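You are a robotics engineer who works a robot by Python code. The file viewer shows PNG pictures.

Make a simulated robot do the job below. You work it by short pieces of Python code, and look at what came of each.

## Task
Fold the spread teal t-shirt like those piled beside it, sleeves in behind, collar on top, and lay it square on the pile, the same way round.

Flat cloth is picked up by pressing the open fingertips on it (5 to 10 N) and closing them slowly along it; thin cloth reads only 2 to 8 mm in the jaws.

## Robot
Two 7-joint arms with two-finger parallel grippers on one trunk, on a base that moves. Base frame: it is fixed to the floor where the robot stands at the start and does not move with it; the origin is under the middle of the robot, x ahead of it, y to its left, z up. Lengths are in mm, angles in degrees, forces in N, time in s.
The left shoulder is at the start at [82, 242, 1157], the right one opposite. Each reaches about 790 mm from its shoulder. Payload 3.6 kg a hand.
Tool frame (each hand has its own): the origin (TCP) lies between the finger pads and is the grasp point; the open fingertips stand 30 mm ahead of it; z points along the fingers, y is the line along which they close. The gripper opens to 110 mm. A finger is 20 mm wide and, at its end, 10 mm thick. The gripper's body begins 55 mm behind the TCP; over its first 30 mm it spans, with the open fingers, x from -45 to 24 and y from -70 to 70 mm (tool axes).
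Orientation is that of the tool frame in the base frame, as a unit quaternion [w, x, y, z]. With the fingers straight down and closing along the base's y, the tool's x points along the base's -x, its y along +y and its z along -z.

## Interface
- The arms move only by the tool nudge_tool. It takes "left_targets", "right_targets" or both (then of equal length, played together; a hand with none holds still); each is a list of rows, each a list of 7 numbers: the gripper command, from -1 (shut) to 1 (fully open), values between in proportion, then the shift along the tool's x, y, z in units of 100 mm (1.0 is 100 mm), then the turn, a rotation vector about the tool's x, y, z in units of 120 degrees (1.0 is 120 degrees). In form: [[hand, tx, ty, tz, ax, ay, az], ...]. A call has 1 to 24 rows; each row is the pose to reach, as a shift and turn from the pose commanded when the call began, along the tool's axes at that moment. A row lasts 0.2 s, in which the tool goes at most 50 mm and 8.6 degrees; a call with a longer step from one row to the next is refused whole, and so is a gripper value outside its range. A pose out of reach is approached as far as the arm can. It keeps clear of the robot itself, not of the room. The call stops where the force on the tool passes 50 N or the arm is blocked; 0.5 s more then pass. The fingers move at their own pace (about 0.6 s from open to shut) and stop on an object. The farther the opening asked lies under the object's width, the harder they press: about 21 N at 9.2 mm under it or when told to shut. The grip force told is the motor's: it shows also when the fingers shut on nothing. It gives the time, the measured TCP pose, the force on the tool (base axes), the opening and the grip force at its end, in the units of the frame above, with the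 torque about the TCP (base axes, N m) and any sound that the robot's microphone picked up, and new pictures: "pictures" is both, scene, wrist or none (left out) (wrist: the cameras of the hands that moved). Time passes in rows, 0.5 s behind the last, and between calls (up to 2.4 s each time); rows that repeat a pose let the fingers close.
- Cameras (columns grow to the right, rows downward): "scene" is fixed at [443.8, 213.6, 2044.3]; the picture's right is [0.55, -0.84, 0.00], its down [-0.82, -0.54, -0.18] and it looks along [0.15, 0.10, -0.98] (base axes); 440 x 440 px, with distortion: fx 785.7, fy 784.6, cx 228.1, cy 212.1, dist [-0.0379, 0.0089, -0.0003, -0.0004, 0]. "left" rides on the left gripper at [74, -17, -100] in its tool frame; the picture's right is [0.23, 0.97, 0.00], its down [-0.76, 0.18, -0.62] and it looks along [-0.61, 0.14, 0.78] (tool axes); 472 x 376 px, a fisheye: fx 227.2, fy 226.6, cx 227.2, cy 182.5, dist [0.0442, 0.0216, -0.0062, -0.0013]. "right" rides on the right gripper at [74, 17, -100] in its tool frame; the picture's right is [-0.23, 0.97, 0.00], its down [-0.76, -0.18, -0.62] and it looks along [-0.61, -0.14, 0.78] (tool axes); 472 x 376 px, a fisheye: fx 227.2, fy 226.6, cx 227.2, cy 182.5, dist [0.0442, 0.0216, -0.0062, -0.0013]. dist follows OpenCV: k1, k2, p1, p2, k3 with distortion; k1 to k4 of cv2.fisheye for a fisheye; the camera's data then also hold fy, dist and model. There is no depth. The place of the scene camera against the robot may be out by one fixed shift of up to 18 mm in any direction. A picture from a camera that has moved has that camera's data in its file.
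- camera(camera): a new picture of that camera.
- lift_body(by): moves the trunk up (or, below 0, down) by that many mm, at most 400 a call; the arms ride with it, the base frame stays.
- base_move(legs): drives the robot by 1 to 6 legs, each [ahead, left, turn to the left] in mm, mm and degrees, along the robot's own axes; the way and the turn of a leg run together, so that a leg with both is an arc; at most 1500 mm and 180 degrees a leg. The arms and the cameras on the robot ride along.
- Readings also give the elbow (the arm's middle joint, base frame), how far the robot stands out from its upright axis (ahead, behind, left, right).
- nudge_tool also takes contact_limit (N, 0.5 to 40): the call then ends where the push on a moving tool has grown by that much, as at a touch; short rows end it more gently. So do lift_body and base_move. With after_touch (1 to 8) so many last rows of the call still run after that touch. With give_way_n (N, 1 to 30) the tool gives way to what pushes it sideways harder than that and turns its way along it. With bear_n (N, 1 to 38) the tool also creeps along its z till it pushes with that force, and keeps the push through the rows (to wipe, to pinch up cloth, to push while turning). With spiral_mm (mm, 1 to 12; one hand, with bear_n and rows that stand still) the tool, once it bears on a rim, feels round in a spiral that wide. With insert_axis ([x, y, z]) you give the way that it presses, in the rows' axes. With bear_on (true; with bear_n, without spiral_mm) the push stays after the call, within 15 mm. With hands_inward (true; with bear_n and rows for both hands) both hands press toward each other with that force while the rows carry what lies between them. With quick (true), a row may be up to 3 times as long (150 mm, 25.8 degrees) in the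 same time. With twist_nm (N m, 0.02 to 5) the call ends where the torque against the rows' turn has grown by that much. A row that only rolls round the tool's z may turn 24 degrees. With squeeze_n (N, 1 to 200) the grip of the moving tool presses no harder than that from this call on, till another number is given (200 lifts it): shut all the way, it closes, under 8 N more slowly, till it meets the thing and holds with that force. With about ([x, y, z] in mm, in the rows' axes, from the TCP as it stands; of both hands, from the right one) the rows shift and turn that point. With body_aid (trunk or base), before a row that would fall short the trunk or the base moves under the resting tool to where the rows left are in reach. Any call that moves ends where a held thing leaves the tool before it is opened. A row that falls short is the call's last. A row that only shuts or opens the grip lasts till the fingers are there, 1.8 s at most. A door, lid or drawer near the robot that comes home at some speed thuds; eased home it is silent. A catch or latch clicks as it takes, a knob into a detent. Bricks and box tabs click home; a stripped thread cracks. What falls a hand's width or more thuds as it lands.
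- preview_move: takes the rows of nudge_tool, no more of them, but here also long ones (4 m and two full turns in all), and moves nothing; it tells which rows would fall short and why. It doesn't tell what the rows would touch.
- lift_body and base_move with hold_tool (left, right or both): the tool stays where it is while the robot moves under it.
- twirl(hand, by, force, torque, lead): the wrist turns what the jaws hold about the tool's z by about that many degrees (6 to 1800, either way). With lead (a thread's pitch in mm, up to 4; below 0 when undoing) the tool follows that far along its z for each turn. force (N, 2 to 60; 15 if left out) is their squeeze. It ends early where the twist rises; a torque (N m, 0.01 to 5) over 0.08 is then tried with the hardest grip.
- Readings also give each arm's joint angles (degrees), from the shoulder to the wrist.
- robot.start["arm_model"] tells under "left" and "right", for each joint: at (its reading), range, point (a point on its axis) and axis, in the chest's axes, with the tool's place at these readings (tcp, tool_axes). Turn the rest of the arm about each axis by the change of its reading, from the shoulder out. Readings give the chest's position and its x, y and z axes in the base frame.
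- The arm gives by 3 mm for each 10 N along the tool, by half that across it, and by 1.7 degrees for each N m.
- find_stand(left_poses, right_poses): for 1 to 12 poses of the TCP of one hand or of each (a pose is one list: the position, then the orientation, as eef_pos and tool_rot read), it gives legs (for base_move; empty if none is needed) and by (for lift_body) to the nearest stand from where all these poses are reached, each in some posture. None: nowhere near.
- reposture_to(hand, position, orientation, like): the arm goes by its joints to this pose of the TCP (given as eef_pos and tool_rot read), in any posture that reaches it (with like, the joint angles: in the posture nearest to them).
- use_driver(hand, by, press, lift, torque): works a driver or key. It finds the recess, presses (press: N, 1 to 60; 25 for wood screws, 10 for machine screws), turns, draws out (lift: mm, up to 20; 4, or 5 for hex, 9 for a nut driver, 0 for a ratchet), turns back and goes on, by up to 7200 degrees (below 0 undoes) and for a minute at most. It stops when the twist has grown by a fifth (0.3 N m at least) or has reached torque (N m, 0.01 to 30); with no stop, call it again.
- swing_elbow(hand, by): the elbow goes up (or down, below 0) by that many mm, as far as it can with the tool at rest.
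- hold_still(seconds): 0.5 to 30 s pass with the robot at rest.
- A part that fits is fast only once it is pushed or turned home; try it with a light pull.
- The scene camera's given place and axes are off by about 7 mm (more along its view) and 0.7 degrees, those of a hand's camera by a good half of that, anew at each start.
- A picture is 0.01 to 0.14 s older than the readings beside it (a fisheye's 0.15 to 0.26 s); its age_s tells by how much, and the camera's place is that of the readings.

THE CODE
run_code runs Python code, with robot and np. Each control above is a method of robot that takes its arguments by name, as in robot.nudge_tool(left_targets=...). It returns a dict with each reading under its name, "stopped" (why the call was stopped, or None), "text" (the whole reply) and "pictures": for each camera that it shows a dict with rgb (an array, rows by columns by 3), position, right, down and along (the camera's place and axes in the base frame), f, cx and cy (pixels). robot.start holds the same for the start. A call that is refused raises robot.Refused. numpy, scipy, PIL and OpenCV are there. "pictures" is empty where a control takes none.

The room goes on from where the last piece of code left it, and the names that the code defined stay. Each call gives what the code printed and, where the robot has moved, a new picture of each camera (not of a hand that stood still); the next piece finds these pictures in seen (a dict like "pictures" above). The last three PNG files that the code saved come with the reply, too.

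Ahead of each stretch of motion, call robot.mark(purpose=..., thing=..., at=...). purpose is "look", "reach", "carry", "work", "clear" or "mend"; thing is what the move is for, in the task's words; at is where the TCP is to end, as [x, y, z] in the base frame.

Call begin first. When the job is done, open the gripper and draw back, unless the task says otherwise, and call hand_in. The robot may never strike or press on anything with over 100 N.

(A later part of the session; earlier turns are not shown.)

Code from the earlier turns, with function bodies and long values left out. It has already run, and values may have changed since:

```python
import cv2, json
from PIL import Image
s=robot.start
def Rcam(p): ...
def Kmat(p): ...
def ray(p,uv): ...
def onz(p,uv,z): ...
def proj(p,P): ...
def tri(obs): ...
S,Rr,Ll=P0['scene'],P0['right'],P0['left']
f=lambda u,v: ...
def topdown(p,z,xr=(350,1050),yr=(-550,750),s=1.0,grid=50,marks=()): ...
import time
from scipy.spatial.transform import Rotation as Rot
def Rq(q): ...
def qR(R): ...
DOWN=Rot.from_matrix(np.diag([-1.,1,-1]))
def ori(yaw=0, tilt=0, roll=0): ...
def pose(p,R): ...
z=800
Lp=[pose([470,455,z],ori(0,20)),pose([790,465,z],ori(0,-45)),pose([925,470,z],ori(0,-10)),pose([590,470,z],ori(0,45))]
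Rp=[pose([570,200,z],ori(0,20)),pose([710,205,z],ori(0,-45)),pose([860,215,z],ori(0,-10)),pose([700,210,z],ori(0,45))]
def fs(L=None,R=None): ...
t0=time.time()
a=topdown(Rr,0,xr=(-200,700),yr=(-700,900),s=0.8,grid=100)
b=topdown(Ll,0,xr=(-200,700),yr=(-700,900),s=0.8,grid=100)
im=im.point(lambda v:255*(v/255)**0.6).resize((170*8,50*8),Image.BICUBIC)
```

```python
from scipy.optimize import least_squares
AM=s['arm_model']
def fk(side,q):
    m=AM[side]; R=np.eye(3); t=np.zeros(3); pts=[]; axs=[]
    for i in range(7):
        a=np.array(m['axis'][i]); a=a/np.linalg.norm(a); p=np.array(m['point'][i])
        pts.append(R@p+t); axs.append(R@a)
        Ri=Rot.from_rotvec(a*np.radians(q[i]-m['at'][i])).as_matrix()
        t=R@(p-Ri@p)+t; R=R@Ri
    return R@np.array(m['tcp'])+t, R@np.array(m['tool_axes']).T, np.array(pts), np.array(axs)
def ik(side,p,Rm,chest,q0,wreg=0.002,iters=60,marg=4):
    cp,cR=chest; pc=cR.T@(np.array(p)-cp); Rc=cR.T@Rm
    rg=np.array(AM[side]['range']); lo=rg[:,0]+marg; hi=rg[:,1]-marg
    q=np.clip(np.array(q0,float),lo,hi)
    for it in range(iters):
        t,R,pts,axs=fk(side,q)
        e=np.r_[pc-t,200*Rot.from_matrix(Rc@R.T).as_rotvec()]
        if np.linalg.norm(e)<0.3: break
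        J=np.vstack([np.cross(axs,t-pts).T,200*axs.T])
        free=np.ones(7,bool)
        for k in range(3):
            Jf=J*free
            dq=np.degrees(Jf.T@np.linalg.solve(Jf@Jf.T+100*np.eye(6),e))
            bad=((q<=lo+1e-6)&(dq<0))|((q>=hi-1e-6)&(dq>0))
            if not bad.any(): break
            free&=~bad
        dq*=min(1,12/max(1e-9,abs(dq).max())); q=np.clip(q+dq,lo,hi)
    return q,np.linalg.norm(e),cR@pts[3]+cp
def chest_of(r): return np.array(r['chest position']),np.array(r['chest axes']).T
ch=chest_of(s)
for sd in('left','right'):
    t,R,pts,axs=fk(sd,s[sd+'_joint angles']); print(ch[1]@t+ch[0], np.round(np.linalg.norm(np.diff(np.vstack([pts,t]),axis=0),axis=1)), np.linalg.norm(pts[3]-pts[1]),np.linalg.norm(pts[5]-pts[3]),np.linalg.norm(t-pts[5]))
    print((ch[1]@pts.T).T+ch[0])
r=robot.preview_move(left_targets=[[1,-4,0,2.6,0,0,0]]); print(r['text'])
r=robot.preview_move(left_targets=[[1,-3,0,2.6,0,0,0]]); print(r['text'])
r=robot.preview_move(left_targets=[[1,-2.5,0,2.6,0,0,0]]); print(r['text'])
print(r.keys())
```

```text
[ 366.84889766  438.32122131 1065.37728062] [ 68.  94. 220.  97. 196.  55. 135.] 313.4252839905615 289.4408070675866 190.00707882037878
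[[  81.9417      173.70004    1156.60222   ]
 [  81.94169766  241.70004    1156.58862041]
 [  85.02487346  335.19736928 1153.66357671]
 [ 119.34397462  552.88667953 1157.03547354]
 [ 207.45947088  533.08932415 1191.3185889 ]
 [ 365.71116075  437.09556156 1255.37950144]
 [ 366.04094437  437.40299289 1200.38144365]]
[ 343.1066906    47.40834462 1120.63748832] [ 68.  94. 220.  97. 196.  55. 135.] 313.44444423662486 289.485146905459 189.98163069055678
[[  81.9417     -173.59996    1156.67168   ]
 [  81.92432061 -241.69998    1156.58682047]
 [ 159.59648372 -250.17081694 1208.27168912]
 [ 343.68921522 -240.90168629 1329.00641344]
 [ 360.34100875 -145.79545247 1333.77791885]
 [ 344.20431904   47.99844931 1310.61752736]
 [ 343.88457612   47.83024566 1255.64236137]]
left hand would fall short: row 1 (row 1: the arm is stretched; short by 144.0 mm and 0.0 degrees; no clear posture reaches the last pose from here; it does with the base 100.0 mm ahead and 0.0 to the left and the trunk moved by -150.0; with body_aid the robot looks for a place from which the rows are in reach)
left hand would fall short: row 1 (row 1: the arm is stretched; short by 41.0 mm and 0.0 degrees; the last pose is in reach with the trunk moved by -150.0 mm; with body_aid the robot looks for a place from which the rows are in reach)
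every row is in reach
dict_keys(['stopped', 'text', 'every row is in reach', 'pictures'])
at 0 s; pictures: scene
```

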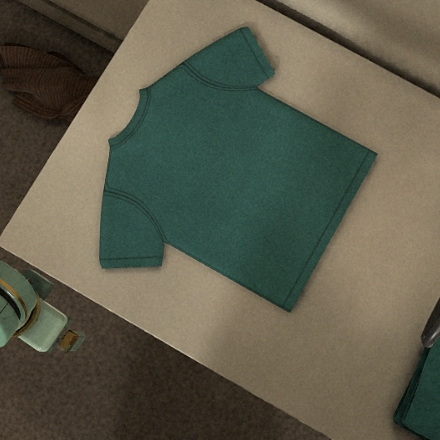

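```python
np.set_printoptions(suppress=True,precision=1,linewidth=160)
ZT=765.
O=np.array([713.5,181.5]); ang=3.45
def W(u,v,z=0):
    a=np.radians(ang); return np.array([O[0]+u*np.cos(a)-v*np.sin(a),O[1]+u*np.sin(a)+v*np.cos(a),z])
def tcp_from_tip(tip,R): return np.array(tip)-30*R.as_matrix()[:,2]
def chest_at(bx,by,h=0,dz=0):
    Rz=Rot.from_euler('z',h,degrees=True).as_matrix()
    return Rz@(ch[0]+[0,0,dz])+[bx,by,0],Rz@ch[1]
def interp(keys,n=6):
    out=[]
    for a,b in zip(keys[:-1],keys[1:]):
        for t in np.linspace(0,1,n+1)[1:]: out.append(np.array(a)*(1-t)+np.array(b)*t)
    return out
def ori2(yaw,tilt):  # yaw about own axis, then tilt about the fold line (shirt v)
    return Rot.from_euler('z',ang,degrees=True)*Rot.from_euler('y',-tilt,degrees=True)*Rot.from_euler('z',yaw,degrees=True)*DOWN
KL=[(-220,281,100,32,0),(-220,281,0,32,0),(-87,281,110,0,-10),(46,281,10,-20,-30),(46,281,80,-20,-20),(220,281,60,-32,10),(220,281,0,-32,10),(87,281,110,0,20),(-46,281,10,20,40)]
KR=[(-145,32,100,0,0),(-145,32,0,0,0),(-87,32,50,0,-10),(-29,32,10,0,-30),(-29,32,80,0,-20),(145,32,60,0,10),(145,32,0,0,10),(87,32,50,0,20),(29,32,10,0,40)]
for st in [(170,270,0,0),(200,270,0,0),(200,290,0,0),(170,270,0,-80),(200,270,0,-80),(230,270,0,0)]:
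    c=chest_at(*st); print(st)
    for sd,K in(('left',KL),('right',KR)):
        q=np.array(s[sd+'_joint angles']); es=[]
        for i,k in enumerate([K[0]]+interp(K,4)):
            R=ori2(k[3],k[4]); q,e,el=ik(sd,tcp_from_tip(W(k[0],k[1],ZT+k[2]),R),R.as_matrix(),c,q)
            if i%4==0: es.append((round(e),int(q[3]),int(q[5])))
        print('  ',sd,es)
```

```text
(170, 270, 0, 0)
   left [(12, 140, -128), (0, 133, -118), (0, 106, -133), (25, 18, -134), (0, 44, -159), (30, 6, -81), (42, 6, -73), (102, 6, -104), (222, 6, -91)]
   right [(0, 116, 76), (0, 108, 68), (0, 89, 78), (31, 48, 99), (0, 59, 98), (10, 28, 72), (18, 21, 65), (0, 70, 54), (0, 96, 60)]
(200, 270, 0, 0)
   left [(32, 140, -121), (0, 138, -110), (0, 114, -121), (0, 15, -130), (0, 60, -136), (5, 6, -83), (17, 6, -75), (124, 6, -109), (239, 6, -94)]
   right [(0, 121, 75), (0, 113, 68), (0, 97, 75), (15, 53, 101), (0, 71, 95), (0, 42, 75), (0, 28, 70), (0, 79, 63), (5, 101, 62)]
(200, 290, 0, 0)
   left [(28, 140, -108), (0, 137, -110), (0, 113, -119), (1, 11, -128), (39, 6, -135), (7, 6, -82), (18, 6, -74), (121, 6, -107), (235, 6, -93)]
   right [(0, 124, 75), (0, 116, 68), (0, 99, 75), (15, 56, 100), (0, 73, 95), (0, 46, 74), (0, 35, 69), (0, 82, 62), (9, 103, 61)]
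(170, 270, 0, -80)
   left [(20, 140, -120), (7, 140, -116), (0, 108, -132), (7, 9, -146), (26, 6, -151), (22, 6, -91), (27, 6, -83), (105, 6, -117), (242, 6, -110)]
   right [(0, 117, 84), (0, 114, 76), (0, 94, 86), (26, 55, 106), (0, 64, 107), (8, 35, 79), (9, 30, 74), (0, 75, 61), (0, 104, 62)]
(200, 270, 0, -80)
   left [(41, 140, -116), (27, 140, -125), (0, 115, -137), (0, 41, -159), (0, 64, -156), (0, 25, -106), (1, 11, -89), (126, 6, -123), (262, 6, -115)]
   right [(0, 123, 84), (0, 120, 75), (0, 101, 84), (10, 60, 109), (0, 74, 104), (0, 48, 83), (0, 44, 77), (0, 85, 72), (0, 111, 75)]
(230, 270, 0, 0)
   left [(52, 140, -113), (12, 140, -101), (0, 121, -106), (0, 46, -123), (0, 72, -119), (0, 43, -90), (0, 31, -80), (0, 106, -98), (0, 132, -101)]
   right [(0, 127, 75), (0, 119, 69), (0, 104, 73), (0, 59, 95), (0, 80, 87), (0, 57, 69), (0, 49, 64), (0, 88, 58), (11, 106, 66)]
at 0 s; pictures: none, as the robot has not moved
```

```python
LOG=[]
def keep(r,tag=''):
    global last
    last=r
    for c,p in r.get('pictures',{}).items():
        LOG.append(dict(cam=c,p=p,tag=tag,r={k:v for k,v in r.items() if k not in('pictures','text')}))
    return r
keep(s,'start')
robot.mark(purpose='reach',thing='teal t-shirt',at=[545,325,1120])
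r=keep(robot.base_move(legs=[[198,277,0]]),'stand1'); print(r['text'])
```

```text
t: 7.3
left_eef_pos: [564.7, 711.1, 1065.7]
left_tool_rot: [0.004, -0.004, 1.0, 0.003]
left_wrist_force: [-0.1, 0.0, -0.2]
left_moment: [-0.02, -0.01, 0.0]
left_gripper_width: 110.0
left_finger_force: 0.1
left_joint angles: [55.5, 87.4, -24.7, 118.3, 152.2, -140.3, 85.5]
left_elbow: [316.9, 825.9, 1157.0]
right_eef_pos: [541.8, 320.2, 1120.7]
right_tool_rot: [-0.004, -0.003, 1.0, -0.002]
right_wrist_force: [0.1, -0.1, 0.3]
right_moment: [0.01, 0.03, -0.01]
right_gripper_width: 110.0
right_finger_force: 0.1
right_joint angles: [133.7, 5.2, -93.1, 102.9, -87.6, 100.4, -116.6]
right_elbow: [543.1, 32.2, 1328.8]
trunk travel left (down, up): [-273.0, 490.0]
robot x, y, heading: [198.3, 270.4, 0.2]
stands out: [420.0, 330.0, 620.0, 310.0]
chest position: [260.9, 272.2, 1160.0]
chest axes: [[0.985, 0.0018, -0.1726], [-0.0018, 1.0, 0.0005], [0.1726, -0.0002, 0.985]]
at 7 s; pictures: scene, right, left
```

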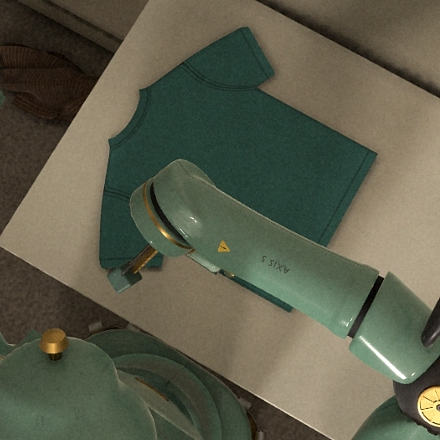

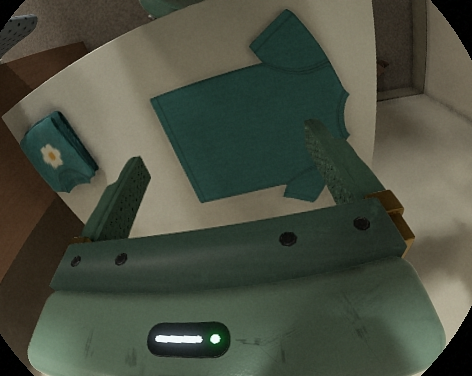

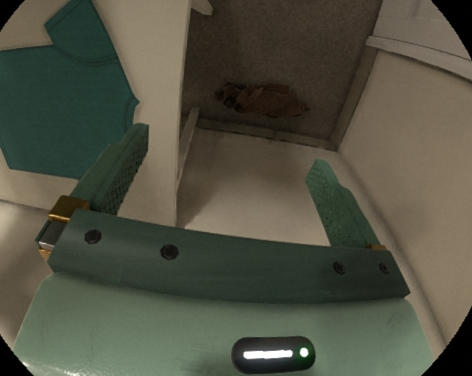

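```python
def big(p,name,k=3,box=None,g=0.7):
    a=p['rgb']
    if box: a=a[box[1]:box[3],box[0]:box[2]]
    a=(255*np.clip(a/255.*1.15,0,1)**g).astype(np.uint8)
    Image.fromarray(cv2.resize(a,None,fx=k,fy=k,interpolation=cv2.INTER_CUBIC)).save(name)
P1=r['pictures']
big(P1['right'],'r1.png',4,(0,0,400,240)); big(P1['left'],'l1.png',5,(0,0,240,240)); big(P1['scene'],'s1.png',3)
```

```text
Traceback (most recent call last):
  File "code10", line 8, in <module>
    big(P1['right'],'r1.png',4,(0,0,400,240)); big(P1['left'],'l1.png',5,(0,0,240,240)); big(P1['scene'],'s1.png',3)
        ~~^^^^^^^^^
KeyError: 'right'
at 7 s; pictures: none, as the robot has not moved
```

```python
P1=dict(seen)
def keepseen(tag):
    for c,p in seen.items(): LOG.append(dict(cam=c,p=p,tag=tag,r={k:v for k,v in last.items() if k not in('pictures','text')}))
keepseen('stand1')
big(P1['right'],'r1.png',4,(0,0,400,240)); big(P1['left'],'l1.png',5,(0,0,240,240)); big(P1['scene'],'s1.png',3)
for c,p in P1.items(): print(c,p['position'],p['along']*1000)
```

```text
scene [ 443.8  213.6 2044.3] [ 154.1  101.4 -982.8]
right [ 469.   336.8 1220.8] [ 603.4 -139.7 -785.2]
left [ 491.   692.8 1165.2] [ 611.2  150.8 -777. ]
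at 7 s; pictures: r1.png, l1.png, s1.png
```

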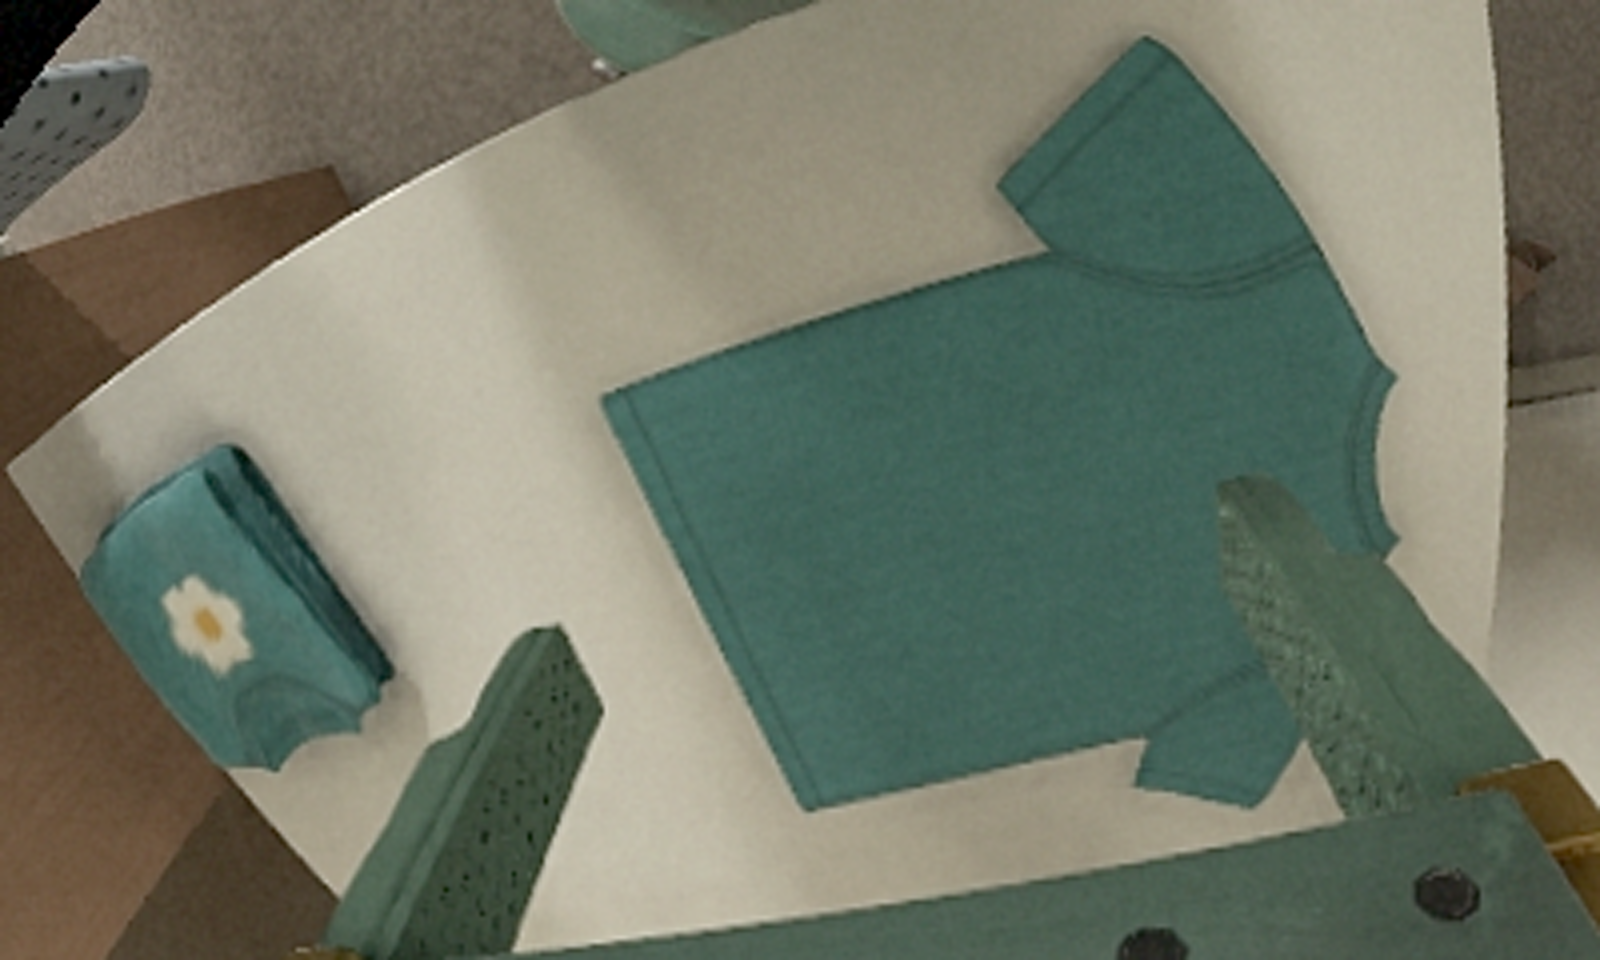

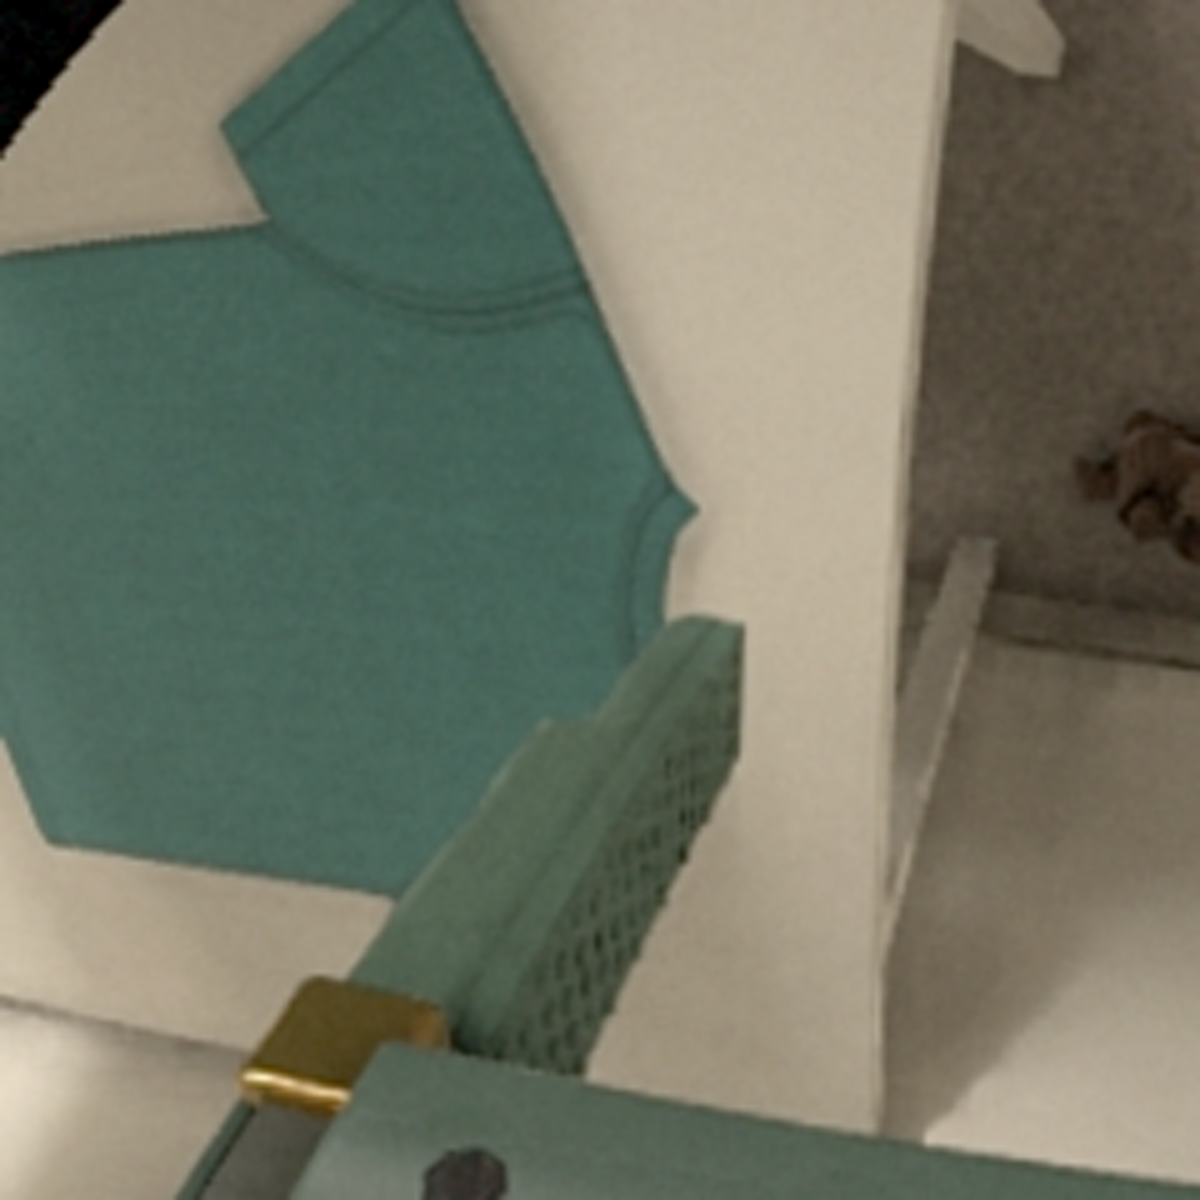

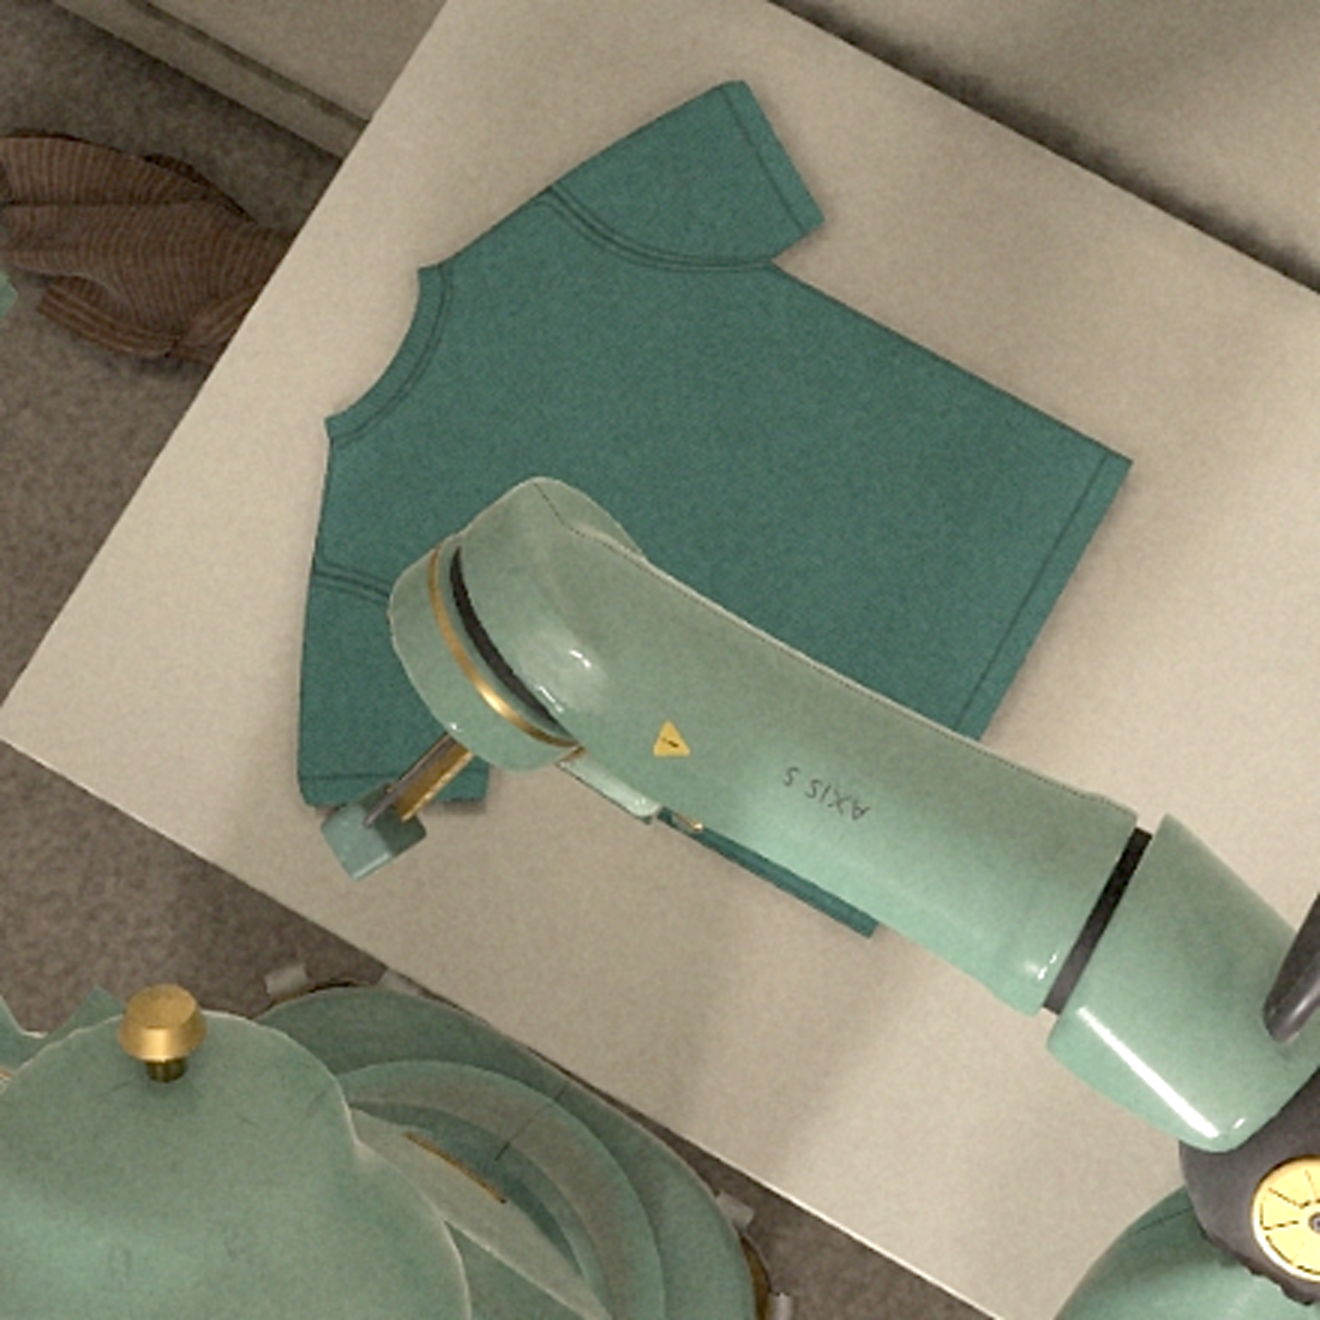

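```python
g=lambda k:(lambda u,v:((u+.5)/k-.5,(v+.5)/k-.5))
f4,f5=g(4),g(5)
V={'S':(S,None),'R0':(Rr,s),'L0':(Ll,s),'R1':(P1['right'],last),'L1':(P1['left'],last)}
OBS={
'hemN':{'S':f(871,938),'R0':f(886,460),'L0':f(247,452),'R1':f4(600,399)},
'hemF':{'S':f(1133,461),'R1':f4(806,812),'L1':f5(49,843)},
'pitN':{'S':f(494,727),'R0':f(1147,398),'L0':f(560,486),'R1':f4(1049,250),'L1':f5(270,221)},
'pitF':{'S':f(772,260),'R1':f4(1145,738)},
'cuffNlo':{'S':f(486,798),'R0':f(1139,359),'L0':f(540,437),'R1':f4(996,186),'L1':f5(220,126)},
'cuffNtop':{'S':f(306,805),'R0':f(1225,285),'L0':f(678,380),'R1':f4(1146,36)},
'cuffFlo':{'S':f(825,219),'R1':f4(1135,786)},
'cuffFtop':{'S':f(743,81),'R1':f4(1253,809)},
'neckN':{'S':f(325,418),'R0':f(1282,458),'L0':f(771,622),'R1':f4(1398,377),'L1':f5(699,511)},
'neckF':{'S':f(418,268),'R0':f(1260,538),'L0':f(742,702),'R1':f4(1399,544)},
'seamN':{'S':f(314,571),'L0':f(743,540),'R1':f4(1314,240),'L1':f5(582,268)},
'tabR':{'R0':f(320,458),'R1':f4(6,467)},
'tabL':{'R0':f(1376,201),'L0':f(967,349)},
}
FREE={'flower':{'R0':f(530,591),'R1':f4(207,623)},'pneckR':{'R0':f(546,687),'R1':f4(277,772)},'pneckL':{'R0':f(641,658),'R1':f4(360,732),'L0':f(42,566)}}
def adj(p,d):  # d: camera-frame shift (mm) and turn (deg)
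    R=Rcam(p); q=dict(p); q['position']=np.array(p['position'])+R.T@d[:3]
    R2=Rot.from_rotvec(np.radians(d[3:6])).as_matrix()@R; q['right'],q['down'],q['along']=R2
    return q
def shiftw(p,d,piv):
    Rw=Rot.from_rotvec(np.radians(d[3:6])).as_matrix(); q=dict(p)
    q['position']=Rw@(np.array(p['position'])-piv)+piv+d[:3]
    for k in('right','down','along'): q[k]=Rw@np.array(p[k])
    return q
def BA(V,OBS,FREE,zprior=(765,50),verbose=True,sv=(1.5,0.15)):
    names=list(OBS); fn=list(FREE); vn=[k for k in V if k[0]!='S']
    def cams(x):
        C={}
        for k,(p,_) in V.items():
            if k[0]=='S': C[k]=adj(p,x[0:6])
            else:
                i=vn.index(k); q=adj(p,x[6:12] if k[0]=='L' else x[12:18])
                C[k]=shiftw(q,x[19+6*i:25+6*i],np.array(p['position']))
        return C
    n0=19+6*len(vn)
    x0=np.zeros(n0); x0[18]=zprior[0]
    for n in names:
        k=list(OBS[n])[0]; x0=np.r_[x0,onz(V[k][0],OBS[n][k],zprior[0])[0,:2]]
    for n in fn: x0=np.r_[x0,tri([(V[k][0],uv) for k,uv in FREE[n].items()])[0]]
    def res(x):
        C=cams(x); e=[]
        for i,n in enumerate(names):
            X=np.r_[x[n0+2*i:n0+2*i+2],x[18]+(0 if n.startswith('tab') else 2)]
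            for k,uv in OBS[n].items(): e+=list((proj(C[k],X)[0]-uv)/0.5)
        for i,n in enumerate(fn):
            j=n0+2*len(names)+3*i
            for k,uv in FREE[n].items(): e+=list((proj(C[k],x[j:j+3])[0]-uv)/0.5)
        e+=list(x[0:3]/10)+list(x[3:6]/0.6)
        for j in(6,12): e+=list(x[j:j+3]/3.5)+list(x[j+3:j+6]/0.6)
        e.append((x[18]-zprior[0])/zprior[1])
        for i in range(len(vn)): e+=list(x[19+6*i:22+6*i]/sv[0])+list(x[22+6*i:25+6*i]/sv[1])
        return np.array(e)
    o=least_squares(res,x0,loss='soft_l1',f_scale=2); x=o.x; C=cams(x)
    PT={n:np.r_[x[n0+2*i:n0+2*i+2],x[18]+2] for i,n in enumerate(names)}
    for i,n in enumerate(fn): j=n0+2*len(names)+3*i; PT[n]=x[j:j+3]
    if verbose:
        print('cost',o.cost,'scene',x[:6],'left',x[6:12],'right',x[12:18],'z',x[18])
        for i,k in enumerate(vn): print(k,x[19+6*i:25+6*i].round(2))
        for n in names+fn: print(n,PT[n],{k:tuple((proj(C[k],PT[n])[0]-uv).round(1).tolist()) for k,uv in {**OBS,**FREE}[n].items()})
    return x,C,PT
x,C,PT=BA(V,OBS,FREE)
```

```text
cost 34.10819788068778 scene [ 3.5  0.2  7.8  0.1 -0.2  0.1] left [-3.6 -3.5  1.1 -0.5  0.3 -0.3] right [ 4.6  2.2 -3.3  0.2 -0.4 -0.6] z 786.0943586850179
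R0 [ 0.1 -0.4  0.5  0.1 -0.1 -0. ]
L0 [-0.3 -0.6 -0.3 -0.   0.   0. ]
R1 [ 0.   1.2  0.2 -0.1  0.1 -0. ]
L1 [ 0.1 -0.  -0.2  0.   0.  -0. ]
hemN [563.5 163.9 788.1] {'S': (0.1, -0.4), 'R0': (-0.2, 0.1), 'L0': (-0.3, -0.3), 'R1': (0.1, -0.5)}
hemF [860.6 183.8 788.1] {'S': (-0.1, 0.2), 'R1': (-0.1, 0.4), 'L1': (0.3, 0.0)}
pitN [546.8 392.9 788.1] {'S': (0.0, -0.3), 'R0': (0.9, -0.4), 'L0': (0.1, -0.1), 'R1': (0.0, 0.3), 'L1': (-1.2, -0.1)}
pitF [848.2 411.3 788.1] {'S': (0.1, 0.2), 'R1': (0.5, 0.2)}
cuffNlo [512.5 375.  788.1] {'S': (-0.1, -0.1), 'R0': (-0.8, 0.7), 'L0': (-0.3, -0.2), 'R1': (0.2, 0.0), 'L1': (0.5, -0.4)}
cuffNtop [456.6 452.3 788.1] {'S': (0.1, 0.0), 'R0': (-0.1, -0.2), 'L0': (0.2, 0.2), 'R1': (-0.1, -0.0)}
cuffFlo [885.4 400.4 788.1] {'S': (0.0, -0.2), 'R1': (-0.3, -0.4)}
cuffFtop [928.8 483.1 788.1] {'S': (0.1, -0.0), 'R1': (0.1, -0.2)}
neckN [636.9 566.8 788.1] {'S': (-0.2, -0.1), 'R0': (0.1, 0.2), 'L0': (0.1, 0.3), 'R1': (-0.0, 0.2), 'L1': (-0.3, -0.5)}
neckF [736.4 572.7 788.1] {'S': (0.3, -0.0), 'R0': (-0.1, 0.1), 'L0': (0.1, 0.3), 'R1': (0.2, -0.6)}
seamN [561.1 521.5 788.1] {'S': (-0.4, 1.3), 'L0': (-0.1, -1.0), 'R1': (-0.1, 0.6), 'L1': (0.4, 2.2)}
tabR [ 454.6 -268.3  788.1] {'R0': (-0.1, 0.2), 'R1': (-0.9, 0.6)}
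tabL [392.7 616.9 788.1] {'R0': (0.9, -0.2), 'L0': (0.2, 0.7)}
flower [ 602.9 -132.7  817.4] {'R0': (0.0, -0.2), 'R1': (-0.1, 0.1)}
pneckR [ 722.6 -164.5  815.3] {'R0': (0.1, -0.2), 'R1': (-0.1, 0.2)}
pneckL [703.1 -66.8 818. ] {'R0': (-0.3, 0.6), 'R1': (-0.0, -0.9), 'L0': (0.3, 0.3)}
at 7 s; pictures: none, as the robot has not moved
```

```python
CAL={'scene':x[0:6].copy(),'left':x[6:12].copy(),'right':x[12:18].copy()}
def cal(c,p=None): return adj(p if p is not None else seen[c],CAL[c])
a=topdown(C['R0'],816,xr=(460,780),yr=(-290,30),s=2.4,grid=20); b=topdown(C['R1'],816,xr=(460,780),yr=(-290,30),s=2.4,grid=20)
Image.fromarray(np.hstack([a,b])).save('pile.png')
a=topdown(C['S'],788,xr=(400,1000),yr=(-150,650),s=1.6,grid=50); Image.fromarray(a).save('shirt.png')
O=(PT['hemN'][:2]+PT['hemF'][:2])/2; nk=(PT['neckN'][:2]+PT['neckF'][:2])/2
ang=np.degrees(np.arctan2(-(nk-O)[0],(nk-O)[1])); print(O,ang)
def UV(p):
    a=np.radians(ang); d=np.array(p[:2])-O; return np.array([d[0]*np.cos(a)+d[1]*np.sin(a),-d[0]*np.sin(a)+d[1]*np.cos(a)])
for n,p in PT.items(): print(n,UV(p))
```

```text
[712.  173.9] 3.674805530985261
hemN [-148.9   -0.4]
hemF [148.9   0.4]
pitN [-150.8  229.2]
pitF [151.1 228.2]
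cuffNlo [-186.2  213.5]
cuffNtop [-237.1  294.3]
cuffFlo [187.5 215. ]
cuffFtop [236.1 294.8]
neckN [-49.8 397. ]
neckF [ 49.8 396.5]
seamN [-128.4  356.6]
tabR [-285.2 -424.7]
tabL [-290.2  462.6]
flower [-128.6 -298.9]
pneckR [ -11.1 -338.3]
pneckL [ -24.4 -239.6]
at 7 s; pictures: pile.png, shirt.png
```

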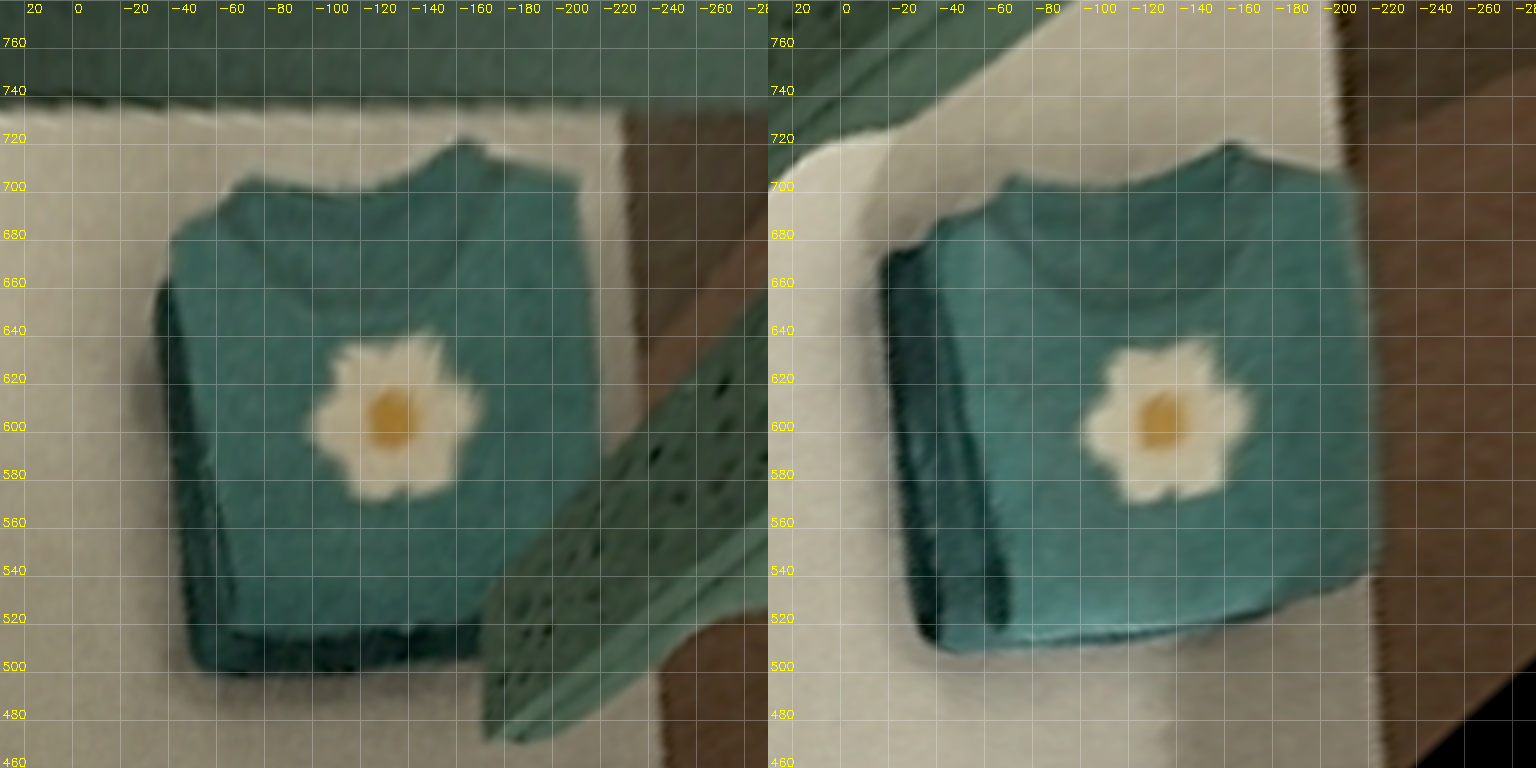

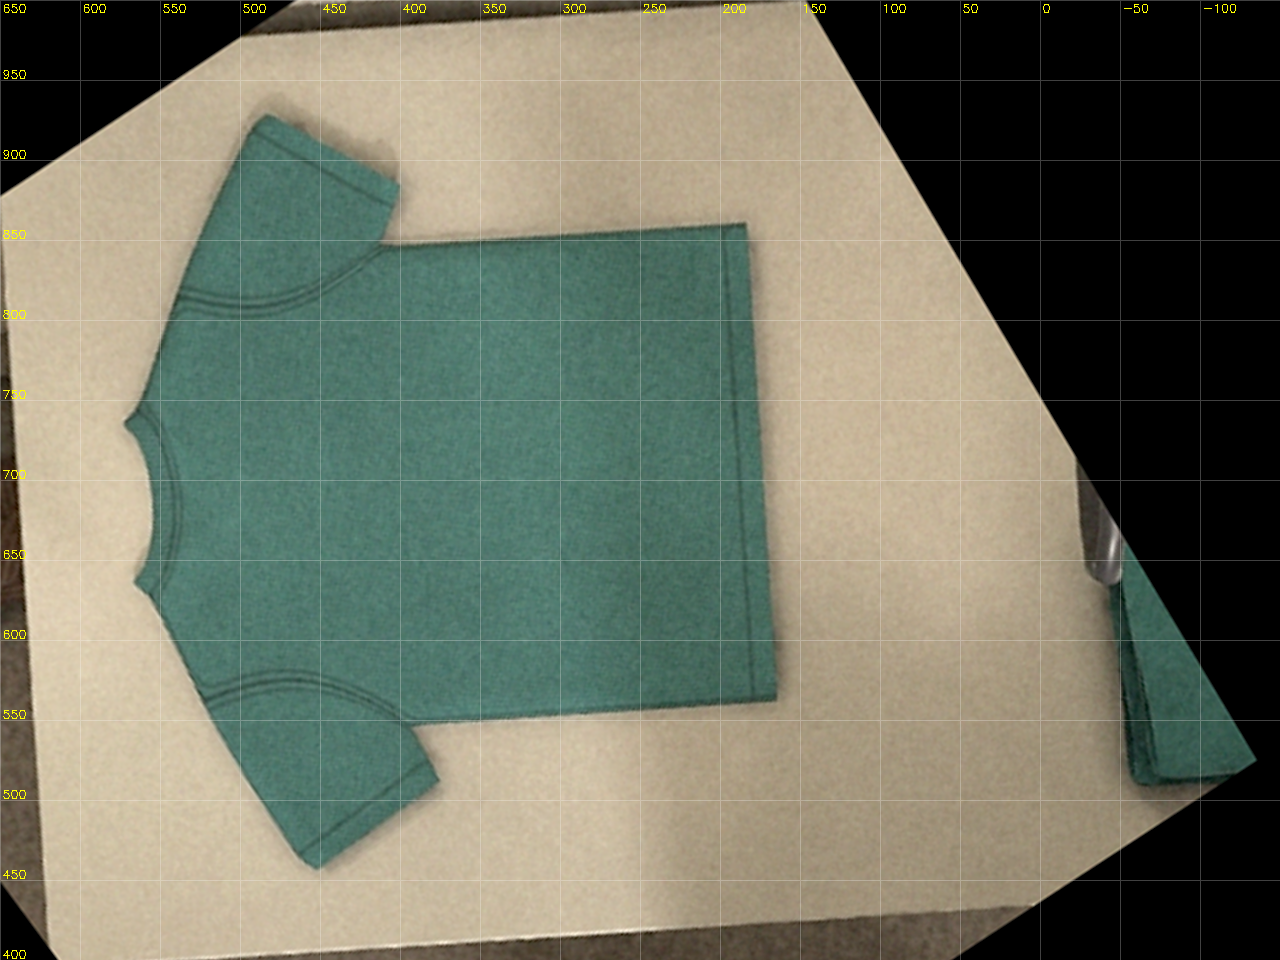

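```python
from scipy.spatial.transform import Slerp
from scipy.interpolate import PchipInterpolator
ZT=786.
def G(w): return float(np.clip(-1+2*w/110,-1,1))
def cur(sd): return np.array(last[sd+'_eef_pos'],float),Rq(last[sd+'_tool_rot'])
def tipof(sd):
    p,R=cur(sd); return p+30*R.as_matrix()[:,2]
def rows(sd,way,ref=None):
    p0,R0=ref or cur(sd); out=[]
    for p,R,w in way:
        d=R0.inv().apply(np.array(p)-p0)/100; a=np.degrees((R0.inv()*R).as_rotvec())/120
        out.append([G(w)]+[float(v) for v in d]+[float(v) for v in a])
    return out
def ease(n,k=1.0):
    t=np.arange(1,n+1)/n; return k*(0.5-0.5*np.cos(np.pi*t))+(1-k)*t
def path(sd,keys,n,k=0.8,ts=None,w0=None,start=None):
    # keys: (fingertip point, R, opening); smooth curve from the present pose
    p0,R0=start or cur(sd); w0=last[sd+'_gripper_width'] if w0 is None else w0
    T=[p0+30*R0.as_matrix()[:,2]]+[np.array(a[0],float) for a in keys]; Rs=[R0]+[a[1] for a in keys]; ws=[w0]+[a[2] for a in keys]
    if ts is None:
        d=[max(np.linalg.norm(T[i+1]-T[i]),4*np.degrees((Rs[i].inv()*Rs[i+1]).magnitude()),1) for i in range(len(keys))]
        ts=np.r_[0,np.cumsum(d)]/sum(d)
    t=np.clip(ease(n,k),0,ts[-1]); P=PchipInterpolator(ts,np.array(T))(t); RR=Slerp(ts,Rot.concatenate(Rs))(t); w=np.interp(t,ts,ws)
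    return [(tcp_from_tip(P[i],RR[i]),RR[i],w[i]) for i in range(n)]
def mk(L,R):
    kw={}
    if L: kw['left_targets']=rows('left',L)
    if R: kw['right_targets']=rows('right',R)
    return kw
def steps(kw):
    for k,v in kw.items():
        a=np.vstack([np.zeros(7),v]); print(k,len(v),'max step',round(np.linalg.norm(np.diff(a[:,1:4],axis=0),axis=1).max()*100,1),round(np.linalg.norm(np.diff(a[:,4:],axis=0),axis=1).max()*120,1))
def pre(L=None,R=None):
    kw=mk(L,R); steps(kw); t=robot.preview_move(**kw)['text']; print(t); return t
def show(r):
    print('t',r['t'],'stopped',r['stopped'])
    for sd in('left','right'):
        print(sd,'tip',tipof(sd),'uv',UV(tipof(sd)),'F',r[sd+'_wrist_force'],'w',r[sd+'_gripper_width'],'gf',r[sd+'_finger_force'],'q',r[sd+'_joint angles'],'el',r[sd+'_elbow'])
    known=('t:','left_','right_','trunk','robot x','stands','chest axes')
    print([l for l in r['text'].split('\n') if not l.startswith(known)])
def go(L=None,R=None,tag='',**k2):
    r=keep(robot.nudge_tool(**mk(L,R),**k2),tag); show(r); return r
def simik(sd,way,c=None,q=None):
    c=c or chest_of(last); q=np.array(last[sd+'_joint angles']) if q is None else q; out=[]
    for p,R,w in way:
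        q,e,el=ik(sd,p,R.as_matrix(),c,q); out.append((e,q,el))
    return out
CN=(-212.2,269.8); HN=(-141,33)
La=path('left',[(W(-190,330,ZT+130),ori2(22,0),60),(W(*CN,ZT+28),ori2(32,0),40)],14)
Ra=path('right',[(W(-141,50,ZT+130),ori2(0,0),60),(W(*HN,ZT+28),ori2(0,0),40)],14)
pre(La,Ra)
for sd,w in(('left',La),('right',Ra)):
    e,q,el=simik(sd,w)[-1]; print(sd,round(e,1),q,el)
```

```text
left_targets 14 max step 38.3 3.8
right_targets 14 max step 31.5 0.5
left hand would fall short: row 7, 8, 9, 10, 11, 12, 13, 14 (row 7: joint 4 at its end (1 is at the shoulder); short by 11.0 mm and 1.0 degrees; another posture of the arm reaches the last pose; with body_aid the robot looks for a place from which the rows are in reach)
left 6.8 [  62.2   45.   -82.7  140.    99.9 -120.2  168. ] [ 472.2  714.3 1012.5]
right 0.1 [ 105.9   20.7 -121.   119.  -120.    73.2 -104.8] [ 581.4  -55.9 1172.8]
at 7 s; pictures: scene
```

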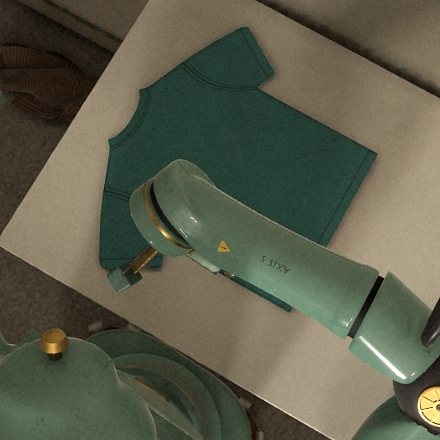

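```python
def kp(k,w=40): 
    R=ori2(k[3],k[4]); return (tcp_from_tip(W(k[0],k[1],ZT+k[2]),R),R,w)
def prek(KL=None,KR=None):
    t=robot.preview_move(**mk([kp(k) for k in KL] if KL else None,[kp(k) for k in KR] if KR else None))['text']; return t
for yaw in(32,15,0):
  for t0 in(0,-8,-15):
    KL=[(-130,400,170,yaw/2,t0-5),(-200,280,70,yaw,t0-5),(-212,270,0,yaw,t0),(-185,270,60,yaw*.7,-17),(-86,270,105,0,-22),(10,270,60,-yaw*.4,-26),(40,270,10,-yaw*.6,-28)]
    print(yaw,t0,prek(KL)[:400])
KR=[(-141,33,60,0,0),(-141,33,0,0,0),(-86,33,48,0,-15),(-30,33,8,0,-35),(-30,33,60,0,-25),(141,33,50,0,5),(141,33,0,0,5),(86,33,48,0,20),(30,33,8,0,40)]
print(prek(None,KR))
KL=[(100,380,150,-15,10),(212,270,40,-32,12),(212,270,0,-32,12),(86,270,105,0,20),(-40,270,10,20,35)]
print('far',prek(KL))
```

```text
32 0 every row is in reach
32 -8 every row is in reach
32 -15 every row is in reach
15 0 every row is in reach
15 -8 every row is in reach
15 -15 every row is in reach
0 0 every row is in reach
0 -8 every row is in reach
0 -15 every row is in reach
right hand would fall short: row 4, 5 (row 4: joint 7 at its end (1 is at the shoulder); short by 15.0 mm and 4.0 degrees; another posture of the arm reaches the last pose; with body_aid the robot looks for a place from which the rows are in reach)
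far every row is in reach
at 7 s; pictures: scene
```

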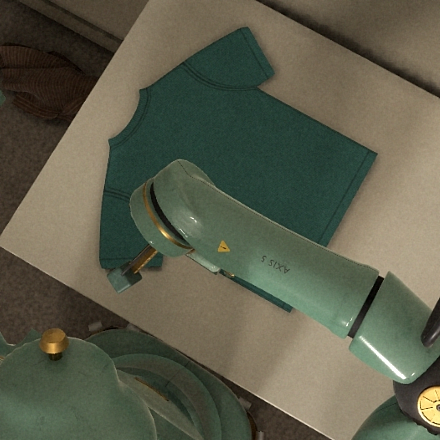

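```python
for te in(-30,-25,-20):
    KR=[(-141,33,60,0,0),(-141,33,0,0,0),(-86,33,48,0,te/2),(-30,33,8,0,te),(-30,33,60,0,te)]
    print(te,prek(None,KR)[:120])
La=path('left',[(W(-135,400,ZT+170),ori2(16,-5),75),(W(-198,283,ZT+75),ori2(30,-6),45),(W(*CN,ZT+28),ori2(32,-3),40)],15)
Ra=path('right',[(W(-141,50,ZT+130),ori2(0,0),60),(W(*HN,ZT+28),ori2(0,0),40)],15)
t=pre(La,Ra)
if t.startswith('every'):
    robot.mark(purpose='reach',thing='near sleeve and near hem corner of the t-shirt',at=La[-1][0].round().tolist())
    r=go(La,Ra,tag='overN',pictures='both')
```

```text
-30 right hand would fall short: row 4, 5 (row 4: joint 7 at its end (1 is at the shoulder); short by 4.0 mm and 1.0 degrees
-25 every row is in reach
-20 every row is in reach
left_targets 15 max step 38.8 4.2
right_targets 15 max step 29.3 0.5
every row is in reach
t 10.8 stopped None
left tip [482.7 429.7 814.1] uv [-212.5  270. ] F [0.0, 0.2, -0.1] w 41.3 gf 0.1 q [55.2, 44.6, -74.2, 140.2, 105.2, -127.4, 168.9] el [457.2, 713.9, 991.2]
right tip [570.3 198.2 813.8] uv [-139.9   33.4] F [0.1, 0.0, 0.0] w 39.8 gf 0.1 q [105.8, 20.8, -120.6, 119.1, -120.1, 73.7, -105.0] el [581.9, -56.0, 1172.0]
["left joints allow a turn about the tool's z of: [350.0, 0.0]", "right joints allow a turn about the tool's z of: [310.0, -80.0]", 'chest position: [261.8, 272.7, 1159.1]']
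at 11 s; pictures: scene, right, left
```

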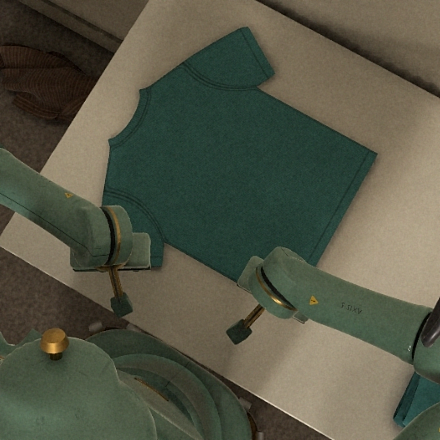

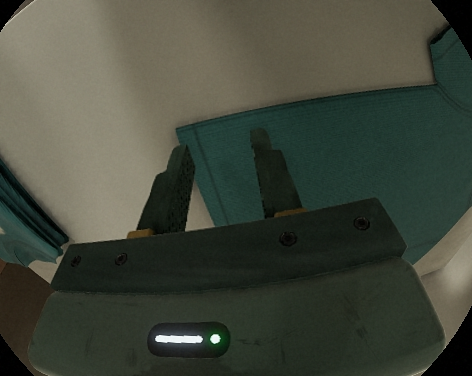

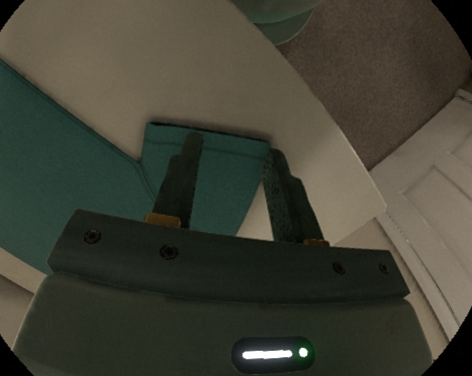

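```python
def tipbox(p,R,w,dz=0):
    M=R.as_matrix(); out=[]
    for sg in(-1,1):
        out.append(np.array([p+M@np.array([a,sg*b,30+dz]) for a,b in((-10,w/2),(10,w/2),(10,w/2+10),(-10,w/2+10))]))
    return out
def overlay(c,name,polys=(),pts=(),box=(120,60,360,260),k=5,p=None,gain=1.7):
    p=p or cal(c); a=p['rgb'][box[1]:box[3],box[0]:box[2]]
    a=(255*np.clip(a/255.*gain,0,1)**0.7).astype(np.uint8); a=cv2.resize(a,None,fx=k,fy=k,interpolation=cv2.INTER_CUBIC)
    T=lambda P:((proj(p,P)-box[:2]+0.5)*k-0.5).round().astype(np.int32)
    for P,col in polys: cv2.polylines(a,[T(P)],True,col,1)
    for P in pts: cv2.drawMarker(a,tuple(int(v) for v in T(P)[0]),(255,255,0),cv2.MARKER_CROSS,14,1)
    if name: Image.fromarray(a).save(name)
    return a
P2=dict(seen); r2=last
for sd in('left','right'):
    p,R=cur(sd); w=last[sd+'_gripper_width']
    overlay(sd,sd+'.png',[(b,(255,0,0)) for b in tipbox(p,R,w)]+[(b,(255,255,255)) for b in tipbox(p,R,w,26)],list(PT.values()))
```

```text
at 11 s; pictures: left.png, right.png
```

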